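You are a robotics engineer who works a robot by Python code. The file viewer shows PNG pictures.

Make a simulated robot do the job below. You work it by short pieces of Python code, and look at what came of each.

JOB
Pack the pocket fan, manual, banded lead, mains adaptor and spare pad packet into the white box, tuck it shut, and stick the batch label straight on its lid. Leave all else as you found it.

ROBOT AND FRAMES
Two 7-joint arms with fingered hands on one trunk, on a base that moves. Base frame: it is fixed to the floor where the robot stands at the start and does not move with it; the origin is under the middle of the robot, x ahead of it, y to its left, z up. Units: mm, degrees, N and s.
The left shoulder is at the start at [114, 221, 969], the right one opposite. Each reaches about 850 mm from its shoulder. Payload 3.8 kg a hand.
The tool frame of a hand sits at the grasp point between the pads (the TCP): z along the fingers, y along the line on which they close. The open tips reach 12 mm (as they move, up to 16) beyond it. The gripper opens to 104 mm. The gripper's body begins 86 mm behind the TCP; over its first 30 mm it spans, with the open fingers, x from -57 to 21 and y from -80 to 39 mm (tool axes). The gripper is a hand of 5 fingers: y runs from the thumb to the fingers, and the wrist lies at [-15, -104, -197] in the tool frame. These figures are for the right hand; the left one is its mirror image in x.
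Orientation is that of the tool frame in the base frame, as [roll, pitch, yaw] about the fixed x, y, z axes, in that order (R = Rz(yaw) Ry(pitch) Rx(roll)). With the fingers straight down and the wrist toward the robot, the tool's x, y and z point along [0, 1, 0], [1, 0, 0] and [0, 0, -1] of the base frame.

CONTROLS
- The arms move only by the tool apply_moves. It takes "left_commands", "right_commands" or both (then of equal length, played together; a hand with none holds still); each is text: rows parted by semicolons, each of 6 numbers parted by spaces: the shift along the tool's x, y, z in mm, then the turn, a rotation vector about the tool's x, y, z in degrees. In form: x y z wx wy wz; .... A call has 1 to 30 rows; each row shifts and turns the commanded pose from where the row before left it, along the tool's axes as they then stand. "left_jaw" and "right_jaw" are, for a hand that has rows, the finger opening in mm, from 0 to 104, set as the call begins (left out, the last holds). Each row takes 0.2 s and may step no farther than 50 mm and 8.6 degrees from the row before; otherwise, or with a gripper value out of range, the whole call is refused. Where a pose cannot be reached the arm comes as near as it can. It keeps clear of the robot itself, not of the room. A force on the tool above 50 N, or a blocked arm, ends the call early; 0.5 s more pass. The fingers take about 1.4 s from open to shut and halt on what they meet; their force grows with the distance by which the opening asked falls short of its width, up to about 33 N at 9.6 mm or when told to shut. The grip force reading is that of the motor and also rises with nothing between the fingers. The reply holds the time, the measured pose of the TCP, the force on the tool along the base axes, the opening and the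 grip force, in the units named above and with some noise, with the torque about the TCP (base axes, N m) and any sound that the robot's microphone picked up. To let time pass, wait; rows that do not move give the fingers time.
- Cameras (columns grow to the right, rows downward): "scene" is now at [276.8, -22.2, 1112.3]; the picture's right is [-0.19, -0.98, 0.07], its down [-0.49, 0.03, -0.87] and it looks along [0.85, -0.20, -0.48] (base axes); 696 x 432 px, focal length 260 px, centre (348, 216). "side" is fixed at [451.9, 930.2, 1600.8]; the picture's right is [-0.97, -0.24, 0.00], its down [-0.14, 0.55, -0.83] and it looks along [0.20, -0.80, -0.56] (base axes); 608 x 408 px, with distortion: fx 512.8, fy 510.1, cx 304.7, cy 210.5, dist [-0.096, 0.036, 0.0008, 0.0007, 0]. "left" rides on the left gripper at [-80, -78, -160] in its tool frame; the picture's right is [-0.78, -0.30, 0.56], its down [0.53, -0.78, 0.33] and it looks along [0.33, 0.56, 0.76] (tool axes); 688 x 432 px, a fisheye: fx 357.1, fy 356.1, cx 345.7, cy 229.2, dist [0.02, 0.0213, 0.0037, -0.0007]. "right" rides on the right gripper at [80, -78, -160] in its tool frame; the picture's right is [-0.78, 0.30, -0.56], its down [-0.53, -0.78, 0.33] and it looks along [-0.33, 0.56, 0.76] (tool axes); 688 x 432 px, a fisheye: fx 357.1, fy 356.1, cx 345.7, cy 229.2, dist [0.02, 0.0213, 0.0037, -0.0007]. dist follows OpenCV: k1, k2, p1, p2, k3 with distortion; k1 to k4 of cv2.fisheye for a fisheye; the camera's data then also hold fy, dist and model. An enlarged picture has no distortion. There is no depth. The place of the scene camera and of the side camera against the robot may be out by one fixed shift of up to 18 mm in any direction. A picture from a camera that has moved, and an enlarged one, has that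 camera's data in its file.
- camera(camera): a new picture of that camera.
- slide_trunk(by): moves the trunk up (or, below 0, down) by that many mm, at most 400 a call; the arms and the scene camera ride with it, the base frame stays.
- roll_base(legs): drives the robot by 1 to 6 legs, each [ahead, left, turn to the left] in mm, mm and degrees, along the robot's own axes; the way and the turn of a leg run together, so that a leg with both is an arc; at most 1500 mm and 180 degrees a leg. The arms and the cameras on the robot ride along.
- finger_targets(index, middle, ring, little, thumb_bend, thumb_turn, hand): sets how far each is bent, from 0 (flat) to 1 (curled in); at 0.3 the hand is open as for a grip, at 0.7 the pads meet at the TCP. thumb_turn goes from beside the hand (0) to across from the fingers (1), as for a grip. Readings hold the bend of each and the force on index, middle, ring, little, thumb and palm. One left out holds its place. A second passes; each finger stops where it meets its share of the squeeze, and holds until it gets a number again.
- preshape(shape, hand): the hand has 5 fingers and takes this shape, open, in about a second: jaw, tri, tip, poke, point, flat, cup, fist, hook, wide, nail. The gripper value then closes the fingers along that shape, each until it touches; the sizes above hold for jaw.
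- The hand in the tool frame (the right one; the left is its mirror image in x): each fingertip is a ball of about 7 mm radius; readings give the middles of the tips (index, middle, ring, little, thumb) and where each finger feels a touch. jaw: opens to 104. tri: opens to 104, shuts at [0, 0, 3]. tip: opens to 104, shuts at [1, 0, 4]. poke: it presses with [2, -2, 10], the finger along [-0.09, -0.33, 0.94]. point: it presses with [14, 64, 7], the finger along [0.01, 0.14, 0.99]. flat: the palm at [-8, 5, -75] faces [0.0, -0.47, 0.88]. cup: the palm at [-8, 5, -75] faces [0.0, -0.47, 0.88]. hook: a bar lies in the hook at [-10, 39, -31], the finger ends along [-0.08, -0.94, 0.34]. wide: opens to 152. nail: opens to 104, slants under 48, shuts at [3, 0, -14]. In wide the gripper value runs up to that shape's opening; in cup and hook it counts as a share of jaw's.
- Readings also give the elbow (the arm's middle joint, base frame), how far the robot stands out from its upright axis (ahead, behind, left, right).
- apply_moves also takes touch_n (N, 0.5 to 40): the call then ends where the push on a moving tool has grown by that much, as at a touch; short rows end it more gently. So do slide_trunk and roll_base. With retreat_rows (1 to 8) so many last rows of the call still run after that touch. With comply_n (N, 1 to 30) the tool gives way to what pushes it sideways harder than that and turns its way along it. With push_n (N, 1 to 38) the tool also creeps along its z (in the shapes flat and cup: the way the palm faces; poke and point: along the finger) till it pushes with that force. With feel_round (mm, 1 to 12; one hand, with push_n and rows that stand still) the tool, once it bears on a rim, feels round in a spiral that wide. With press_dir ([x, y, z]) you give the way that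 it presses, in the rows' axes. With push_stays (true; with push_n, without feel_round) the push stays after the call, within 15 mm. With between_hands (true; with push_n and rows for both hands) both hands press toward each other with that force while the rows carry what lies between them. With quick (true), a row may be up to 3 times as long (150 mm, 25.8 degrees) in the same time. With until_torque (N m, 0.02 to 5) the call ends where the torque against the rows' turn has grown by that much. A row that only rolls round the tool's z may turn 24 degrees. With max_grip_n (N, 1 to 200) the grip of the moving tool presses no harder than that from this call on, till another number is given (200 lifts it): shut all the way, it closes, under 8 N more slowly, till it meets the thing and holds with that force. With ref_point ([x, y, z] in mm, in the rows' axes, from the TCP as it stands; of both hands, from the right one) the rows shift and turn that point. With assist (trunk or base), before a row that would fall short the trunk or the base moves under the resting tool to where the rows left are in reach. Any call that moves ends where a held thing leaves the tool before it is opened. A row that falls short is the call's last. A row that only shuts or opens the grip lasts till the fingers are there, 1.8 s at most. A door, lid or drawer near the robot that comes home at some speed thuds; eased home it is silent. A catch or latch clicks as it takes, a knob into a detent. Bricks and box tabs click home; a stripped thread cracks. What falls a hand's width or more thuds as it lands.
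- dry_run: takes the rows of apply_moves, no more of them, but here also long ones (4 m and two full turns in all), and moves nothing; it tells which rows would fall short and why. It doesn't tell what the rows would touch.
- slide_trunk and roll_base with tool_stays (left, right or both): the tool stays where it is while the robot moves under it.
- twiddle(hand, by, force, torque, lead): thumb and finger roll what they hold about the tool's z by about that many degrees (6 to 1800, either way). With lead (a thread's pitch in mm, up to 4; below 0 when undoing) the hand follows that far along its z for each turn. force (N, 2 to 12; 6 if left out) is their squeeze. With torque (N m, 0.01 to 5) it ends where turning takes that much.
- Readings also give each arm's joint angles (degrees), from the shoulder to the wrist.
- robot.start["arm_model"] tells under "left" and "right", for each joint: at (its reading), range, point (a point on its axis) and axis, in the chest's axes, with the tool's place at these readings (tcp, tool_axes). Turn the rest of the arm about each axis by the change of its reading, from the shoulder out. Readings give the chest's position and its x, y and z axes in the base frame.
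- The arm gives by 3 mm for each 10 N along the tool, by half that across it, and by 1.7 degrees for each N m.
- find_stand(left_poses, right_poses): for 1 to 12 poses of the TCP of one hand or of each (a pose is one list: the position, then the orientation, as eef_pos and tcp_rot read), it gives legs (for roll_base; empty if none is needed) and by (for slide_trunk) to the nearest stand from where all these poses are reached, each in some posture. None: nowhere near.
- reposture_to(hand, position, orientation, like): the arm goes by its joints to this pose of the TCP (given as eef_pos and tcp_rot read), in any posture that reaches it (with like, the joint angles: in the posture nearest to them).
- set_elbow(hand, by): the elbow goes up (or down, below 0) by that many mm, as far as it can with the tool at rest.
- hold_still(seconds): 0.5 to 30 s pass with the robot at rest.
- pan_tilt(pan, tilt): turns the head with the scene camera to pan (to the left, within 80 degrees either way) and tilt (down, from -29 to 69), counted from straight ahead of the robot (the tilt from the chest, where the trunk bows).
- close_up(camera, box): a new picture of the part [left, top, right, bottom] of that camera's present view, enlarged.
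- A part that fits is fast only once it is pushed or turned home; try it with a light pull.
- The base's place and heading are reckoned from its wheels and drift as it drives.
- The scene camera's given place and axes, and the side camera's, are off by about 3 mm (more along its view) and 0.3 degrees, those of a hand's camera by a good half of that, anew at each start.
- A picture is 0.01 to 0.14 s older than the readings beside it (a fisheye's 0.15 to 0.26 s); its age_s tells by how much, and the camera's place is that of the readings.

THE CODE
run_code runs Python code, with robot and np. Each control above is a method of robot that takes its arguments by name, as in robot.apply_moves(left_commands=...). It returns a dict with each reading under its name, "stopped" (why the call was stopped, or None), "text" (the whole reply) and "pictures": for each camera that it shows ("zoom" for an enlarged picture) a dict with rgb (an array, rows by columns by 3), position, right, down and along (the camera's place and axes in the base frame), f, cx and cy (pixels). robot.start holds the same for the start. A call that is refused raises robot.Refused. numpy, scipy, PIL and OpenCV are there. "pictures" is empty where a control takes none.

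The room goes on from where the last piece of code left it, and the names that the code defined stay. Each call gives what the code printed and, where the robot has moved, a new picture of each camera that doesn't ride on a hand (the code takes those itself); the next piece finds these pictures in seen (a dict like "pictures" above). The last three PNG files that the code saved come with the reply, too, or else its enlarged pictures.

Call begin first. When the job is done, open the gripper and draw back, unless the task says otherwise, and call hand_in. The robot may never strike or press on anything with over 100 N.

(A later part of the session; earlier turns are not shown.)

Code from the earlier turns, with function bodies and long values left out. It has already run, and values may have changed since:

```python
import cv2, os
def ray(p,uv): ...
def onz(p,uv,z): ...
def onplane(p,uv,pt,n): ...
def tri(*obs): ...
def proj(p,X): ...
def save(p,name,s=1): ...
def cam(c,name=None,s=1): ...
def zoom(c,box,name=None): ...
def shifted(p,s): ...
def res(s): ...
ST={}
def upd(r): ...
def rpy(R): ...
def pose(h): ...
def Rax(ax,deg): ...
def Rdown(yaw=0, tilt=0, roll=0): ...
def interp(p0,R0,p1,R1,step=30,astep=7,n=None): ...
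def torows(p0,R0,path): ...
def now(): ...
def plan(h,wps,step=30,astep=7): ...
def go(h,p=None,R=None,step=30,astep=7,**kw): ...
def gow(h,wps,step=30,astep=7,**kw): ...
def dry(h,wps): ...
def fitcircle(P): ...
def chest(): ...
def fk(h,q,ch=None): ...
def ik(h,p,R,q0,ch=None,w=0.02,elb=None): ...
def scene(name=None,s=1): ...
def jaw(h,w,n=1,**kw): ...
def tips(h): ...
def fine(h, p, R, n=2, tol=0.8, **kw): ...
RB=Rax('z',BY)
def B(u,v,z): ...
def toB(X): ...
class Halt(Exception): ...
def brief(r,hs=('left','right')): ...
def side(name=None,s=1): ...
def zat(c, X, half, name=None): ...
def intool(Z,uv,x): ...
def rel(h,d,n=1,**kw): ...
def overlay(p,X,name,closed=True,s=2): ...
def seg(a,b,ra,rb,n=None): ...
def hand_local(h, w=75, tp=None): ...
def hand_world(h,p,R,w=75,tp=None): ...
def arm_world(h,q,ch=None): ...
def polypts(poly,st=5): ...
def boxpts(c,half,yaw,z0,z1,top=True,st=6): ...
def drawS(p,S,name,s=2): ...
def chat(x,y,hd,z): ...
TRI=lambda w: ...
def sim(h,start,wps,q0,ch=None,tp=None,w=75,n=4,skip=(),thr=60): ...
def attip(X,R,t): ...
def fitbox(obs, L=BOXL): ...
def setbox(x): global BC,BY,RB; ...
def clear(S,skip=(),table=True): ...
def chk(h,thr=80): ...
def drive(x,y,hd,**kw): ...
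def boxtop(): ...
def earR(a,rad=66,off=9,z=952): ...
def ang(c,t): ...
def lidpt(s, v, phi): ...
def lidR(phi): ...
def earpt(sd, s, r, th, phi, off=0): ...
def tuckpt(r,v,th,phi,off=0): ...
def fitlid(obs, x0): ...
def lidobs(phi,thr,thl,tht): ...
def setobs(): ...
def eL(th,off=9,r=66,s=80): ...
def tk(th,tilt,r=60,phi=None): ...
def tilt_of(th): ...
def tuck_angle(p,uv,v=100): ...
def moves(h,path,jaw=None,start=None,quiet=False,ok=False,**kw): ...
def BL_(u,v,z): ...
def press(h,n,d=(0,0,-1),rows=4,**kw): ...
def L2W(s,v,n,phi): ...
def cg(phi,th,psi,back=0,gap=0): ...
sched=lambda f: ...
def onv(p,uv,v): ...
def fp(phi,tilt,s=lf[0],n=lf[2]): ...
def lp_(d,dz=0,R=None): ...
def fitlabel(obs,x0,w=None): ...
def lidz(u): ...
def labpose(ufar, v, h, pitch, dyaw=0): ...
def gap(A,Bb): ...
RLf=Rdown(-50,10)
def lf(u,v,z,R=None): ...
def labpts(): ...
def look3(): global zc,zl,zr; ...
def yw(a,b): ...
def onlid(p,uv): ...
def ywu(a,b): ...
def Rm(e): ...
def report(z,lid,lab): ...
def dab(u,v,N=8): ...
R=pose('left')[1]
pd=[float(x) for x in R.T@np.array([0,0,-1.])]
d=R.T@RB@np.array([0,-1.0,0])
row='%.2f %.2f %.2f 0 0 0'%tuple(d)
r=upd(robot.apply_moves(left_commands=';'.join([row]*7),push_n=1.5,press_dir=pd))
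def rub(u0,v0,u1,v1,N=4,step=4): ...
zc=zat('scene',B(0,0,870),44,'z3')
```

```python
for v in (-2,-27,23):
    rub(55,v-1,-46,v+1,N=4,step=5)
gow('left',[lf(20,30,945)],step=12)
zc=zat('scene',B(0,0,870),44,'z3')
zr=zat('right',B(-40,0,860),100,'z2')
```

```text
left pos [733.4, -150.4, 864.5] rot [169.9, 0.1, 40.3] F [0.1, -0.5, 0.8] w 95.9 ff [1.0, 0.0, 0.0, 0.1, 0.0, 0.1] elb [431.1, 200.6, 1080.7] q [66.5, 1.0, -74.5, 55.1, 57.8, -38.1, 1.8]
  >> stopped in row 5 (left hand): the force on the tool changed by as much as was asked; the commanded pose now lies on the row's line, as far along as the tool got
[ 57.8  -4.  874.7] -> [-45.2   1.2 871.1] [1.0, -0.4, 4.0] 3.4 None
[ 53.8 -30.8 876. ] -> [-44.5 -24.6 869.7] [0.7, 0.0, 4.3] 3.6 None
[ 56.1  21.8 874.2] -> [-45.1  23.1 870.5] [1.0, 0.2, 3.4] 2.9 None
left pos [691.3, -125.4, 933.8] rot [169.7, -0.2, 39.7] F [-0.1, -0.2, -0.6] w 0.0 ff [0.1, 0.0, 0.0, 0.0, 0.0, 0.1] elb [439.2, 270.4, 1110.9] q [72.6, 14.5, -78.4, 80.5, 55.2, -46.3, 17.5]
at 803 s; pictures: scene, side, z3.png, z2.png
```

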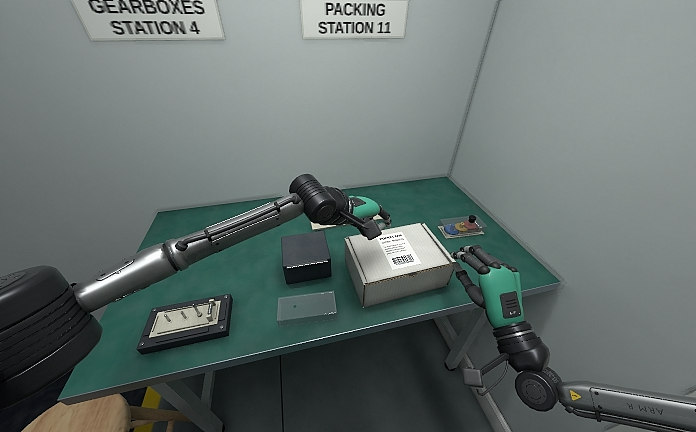

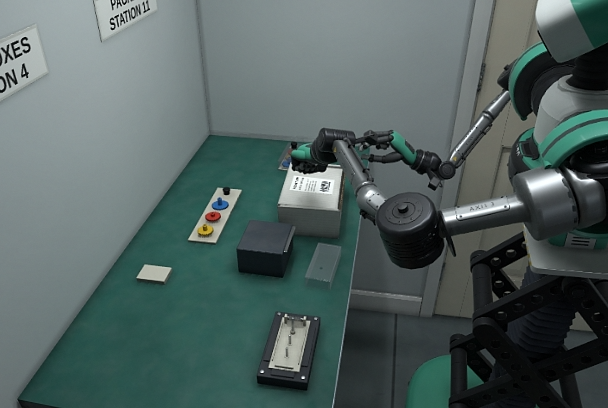

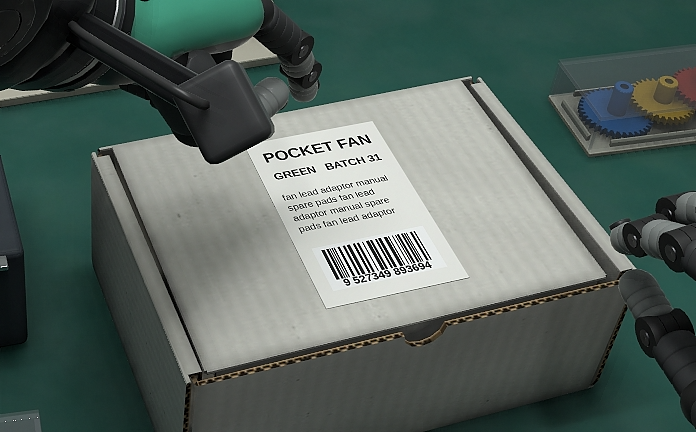

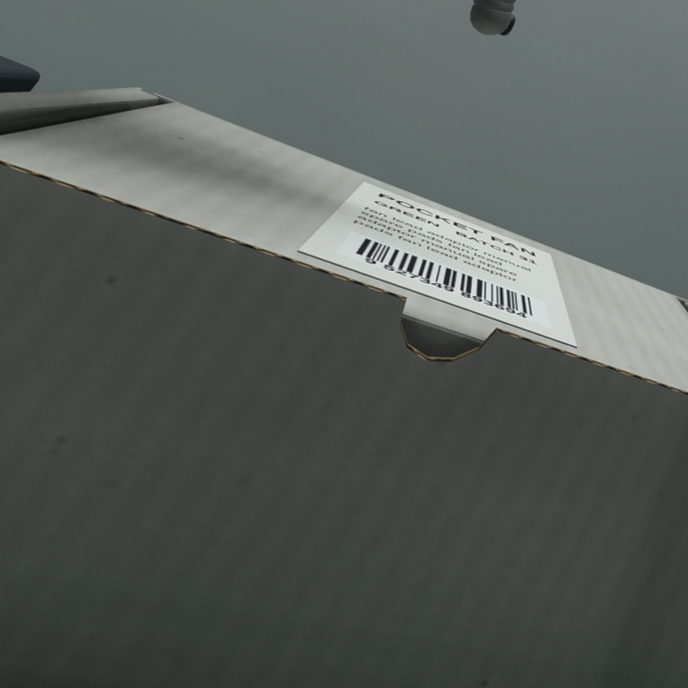

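```python
wl2=[([680,40,1010],RLf),([640,280,1010],Rdown(-25,10))]
sim('left',pose('left'),wl2,ST['left_joint angles'],tp=ST['left_fingertips'],thr=80); dry('left',wl2)
w3=[([600,-330,990],pose('right')[1])]
sim('right',pose('right'),w3,ST['right_joint angles'],tp=ST['right_fingertips'],thr=130); dry('right',w3);
```

```text
[ 680.   40. 1010.] err 0.0 q [ 75.  43. -70. 101.  73. -52.   5.] elb [ 389.  401. 1144.] {}
[ 640.  280. 1010.] err 0.0 q [ 69.  82. -67. 116.  77. -43.  12.] elb [ 232.  507. 1193.] {}
every row is in reach
left fingertips at the last pose, as now bent (base frame): [[687.0, 244.0, 1021.0], [626.0, 298.0, 1065.0], [629.0, 313.0, 1070.0], [634.0, 324.0, 1075.0], [654.0, 255.0, 1042.0]]
[ 600. -330.  990.] err 0.0 q [  9.  87. -56. 119. -84. -72. 152.] elb [ 197. -511. 1173.] {'h.lid': 83, 'h.box': 80, 'a.rwall': 98}
every row is in reach
right fingertips at the last pose, as now bent (base frame): [[606.0, -322.0, 1002.0], [608.0, -339.0, 1001.0], [547.0, -360.0, 998.0], [541.0, -371.0, 999.0], [599.0, -329.0, 978.0]]
at 803 s; pictures: scene, side
```

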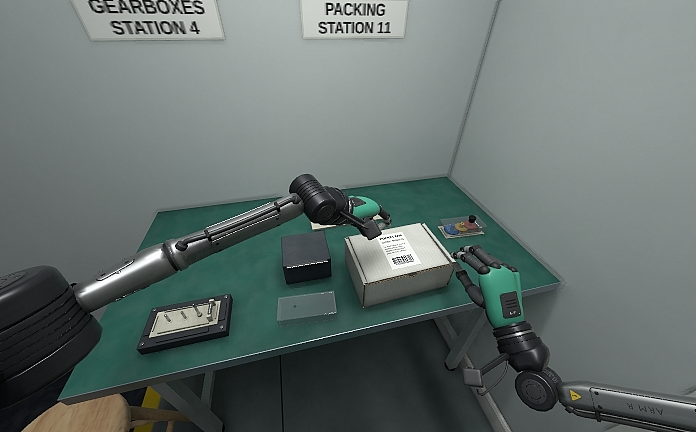

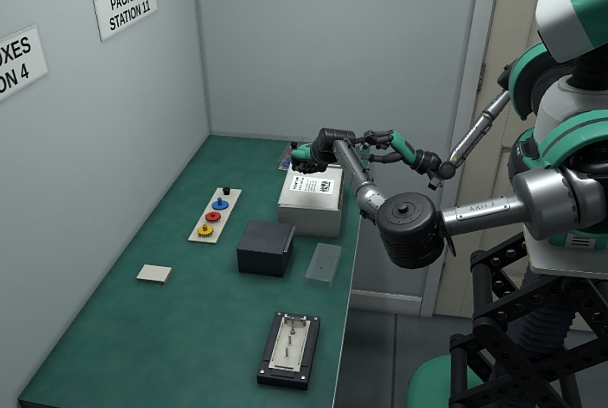

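```python
gow('left',wl2,step=25,astep=5)
gow('right',w3,step=15)
drive(10,0,0.8)
upd(robot.preshape(shape='jaw',hand='left')); upd(robot.preshape(shape='jaw',hand='right'))
r=upd(robot.hold_still(seconds=5)); brief(r); chk('left',200); chk('right',200)
zs=zat('side',B(0,0,850),44,'z1')
zc=zat('scene',B(0,0,850),40,'z3')
im0=robot.start['pictures']['side']['rgb']; im1=cam('side')['rgb']
save(np.hstack([cv2.resize(np.ascontiguousarray(i[110:408,0:400]),None,fx=1.7,fy=1.7,interpolation=cv2.INTER_CUBIC) for i in (im0,im1)]),'cmp')
```

```text
left pos [638.1, 281.5, 1008.6] rot [169.9, 0.2, 65.1] F [0.7, -0.5, 0.4] w 0.0 ff [0.0, 0.1, 0.1, 0.0, 0.0, 0.0] elb [227.5, 505.6, 1195.0] q [67.9, 82.3, -66.2, 116.7, 77.3, -42.7, 11.9]
right pos [598.9, -329.8, 989.9] rot [106.5, -3.2, 94.8] F [-0.5, -0.1, -0.5] w 10.4 ff [0.0, 0.0, 0.1, 0.0, 0.0, 0.0] elb [197.5, -512.4, 1174.2] q [8.6, 87.0, -55.4, 119.3, -84.0, -72.3, 151.8]
left pos [505.6, 284.2, 1009.2] rot [170.0, 0.2, 65.3] F [0.8, -0.3, 0.0] w 0.0 ff [0.1, 0.1, 0.0, 0.1, 0.1, 0.0] elb [97.0, 506.7, 1190.1] q [68.0, 82.2, -66.2, 116.7, 77.2, -42.9, 11.9]
right pos [468.7, -330.1, 987.9] rot [106.6, -3.2, 94.9] F [-0.6, -0.4, 0.9] w 10.4 ff [0.0, 0.1, 0.1, 0.1, 0.1, 0.0] elb [67.7, -509.8, 1171.0] q [8.5, 87.0, -55.4, 119.3, -84.0, -72.4, 151.8]
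[7.6, 1.0, 1.1]
left pos [505.5, 282.6, 1010.6] rot [170.0, 0.2, 65.3] F [0.4, 0.2, 0.0] w 103.9 ff [0.0, 0.0, 0.0, 0.0, 0.0, 0.0] elb [97.0, 506.7, 1190.1] q [68.0, 82.2, -66.2, 116.7, 77.2, -42.9, 11.9]
right pos [467.9, -328.7, 989.4] rot [106.6, -3.2, 94.9] F [-1.0, -0.3, -0.2] w 95.6 ff [0.1, 0.0, 0.0, 0.0, 0.1, 0.0] elb [67.7, -509.8, 1171.0] q [8.5, 86.9, -55.4, 119.3, -84.0, -72.4, 151.8]
left hand {'jig': 170} arm {}
right hand {'lid': 198, 'box': 191} arm {'rwall': 108}
at 822 s; pictures: scene, side, z1.png, z3.png, cmp.png
```

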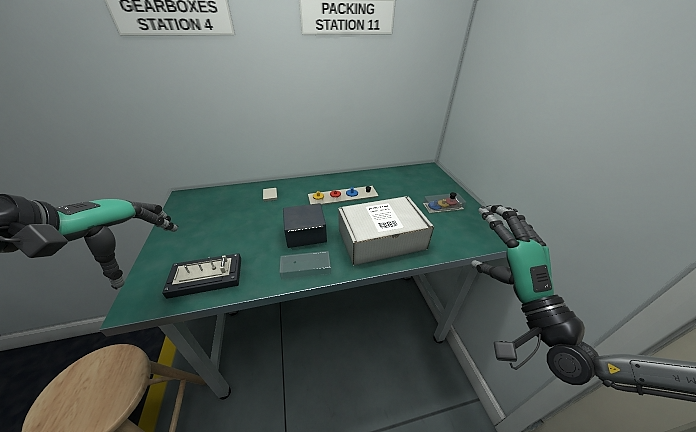

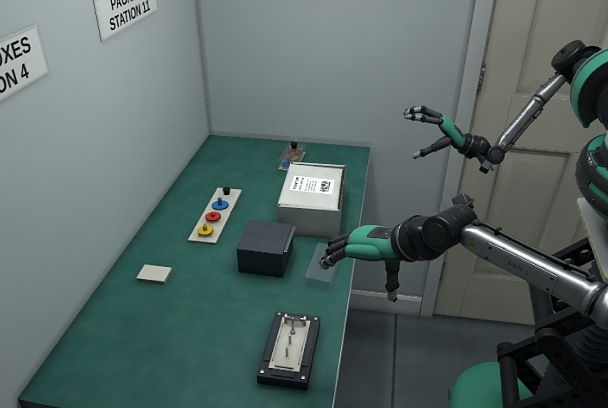

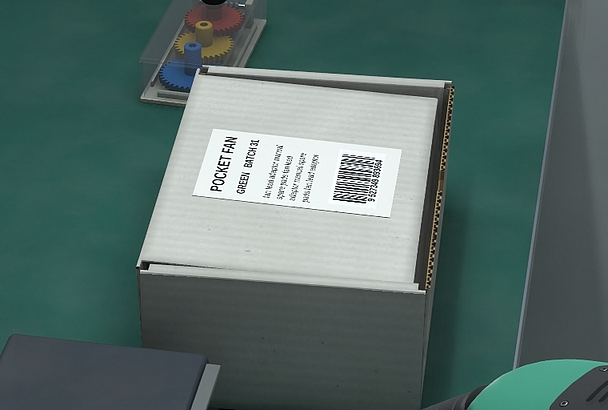

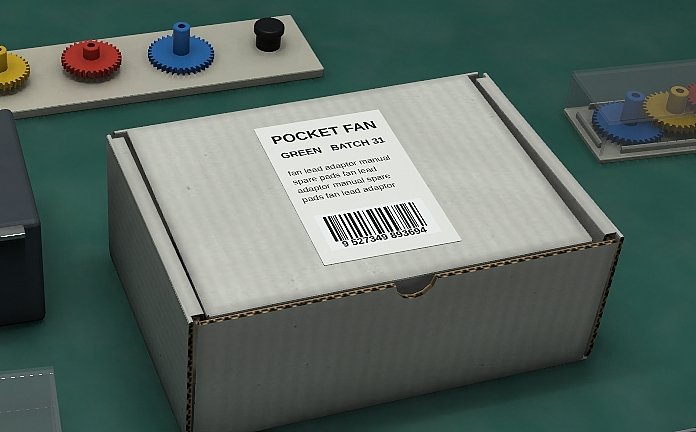

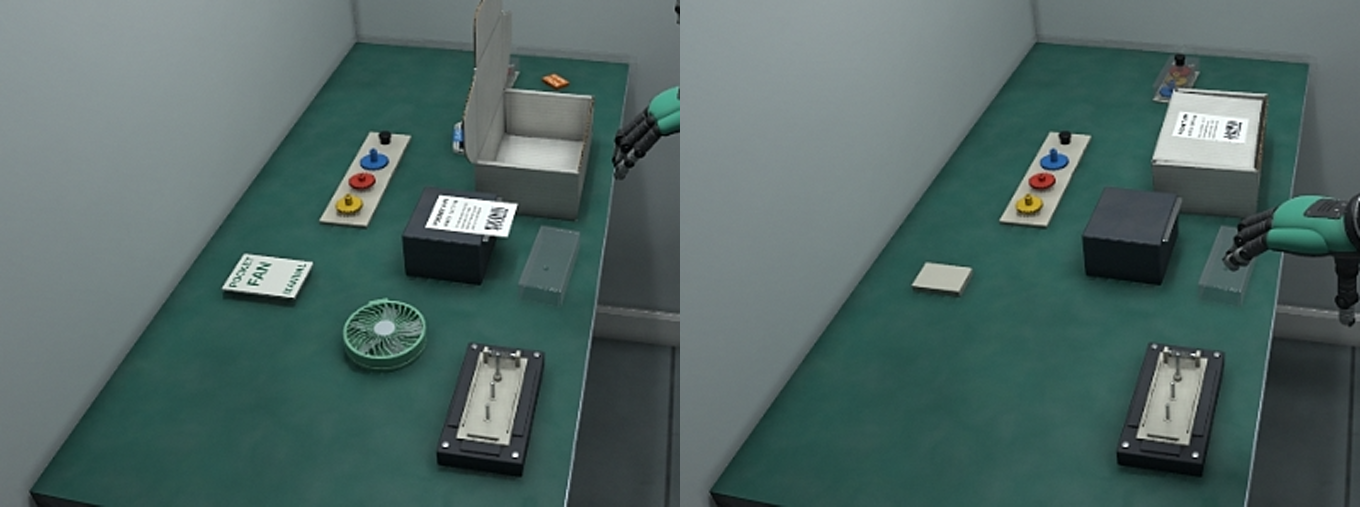

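Request:
hand_in()

```text
Handed in.
```

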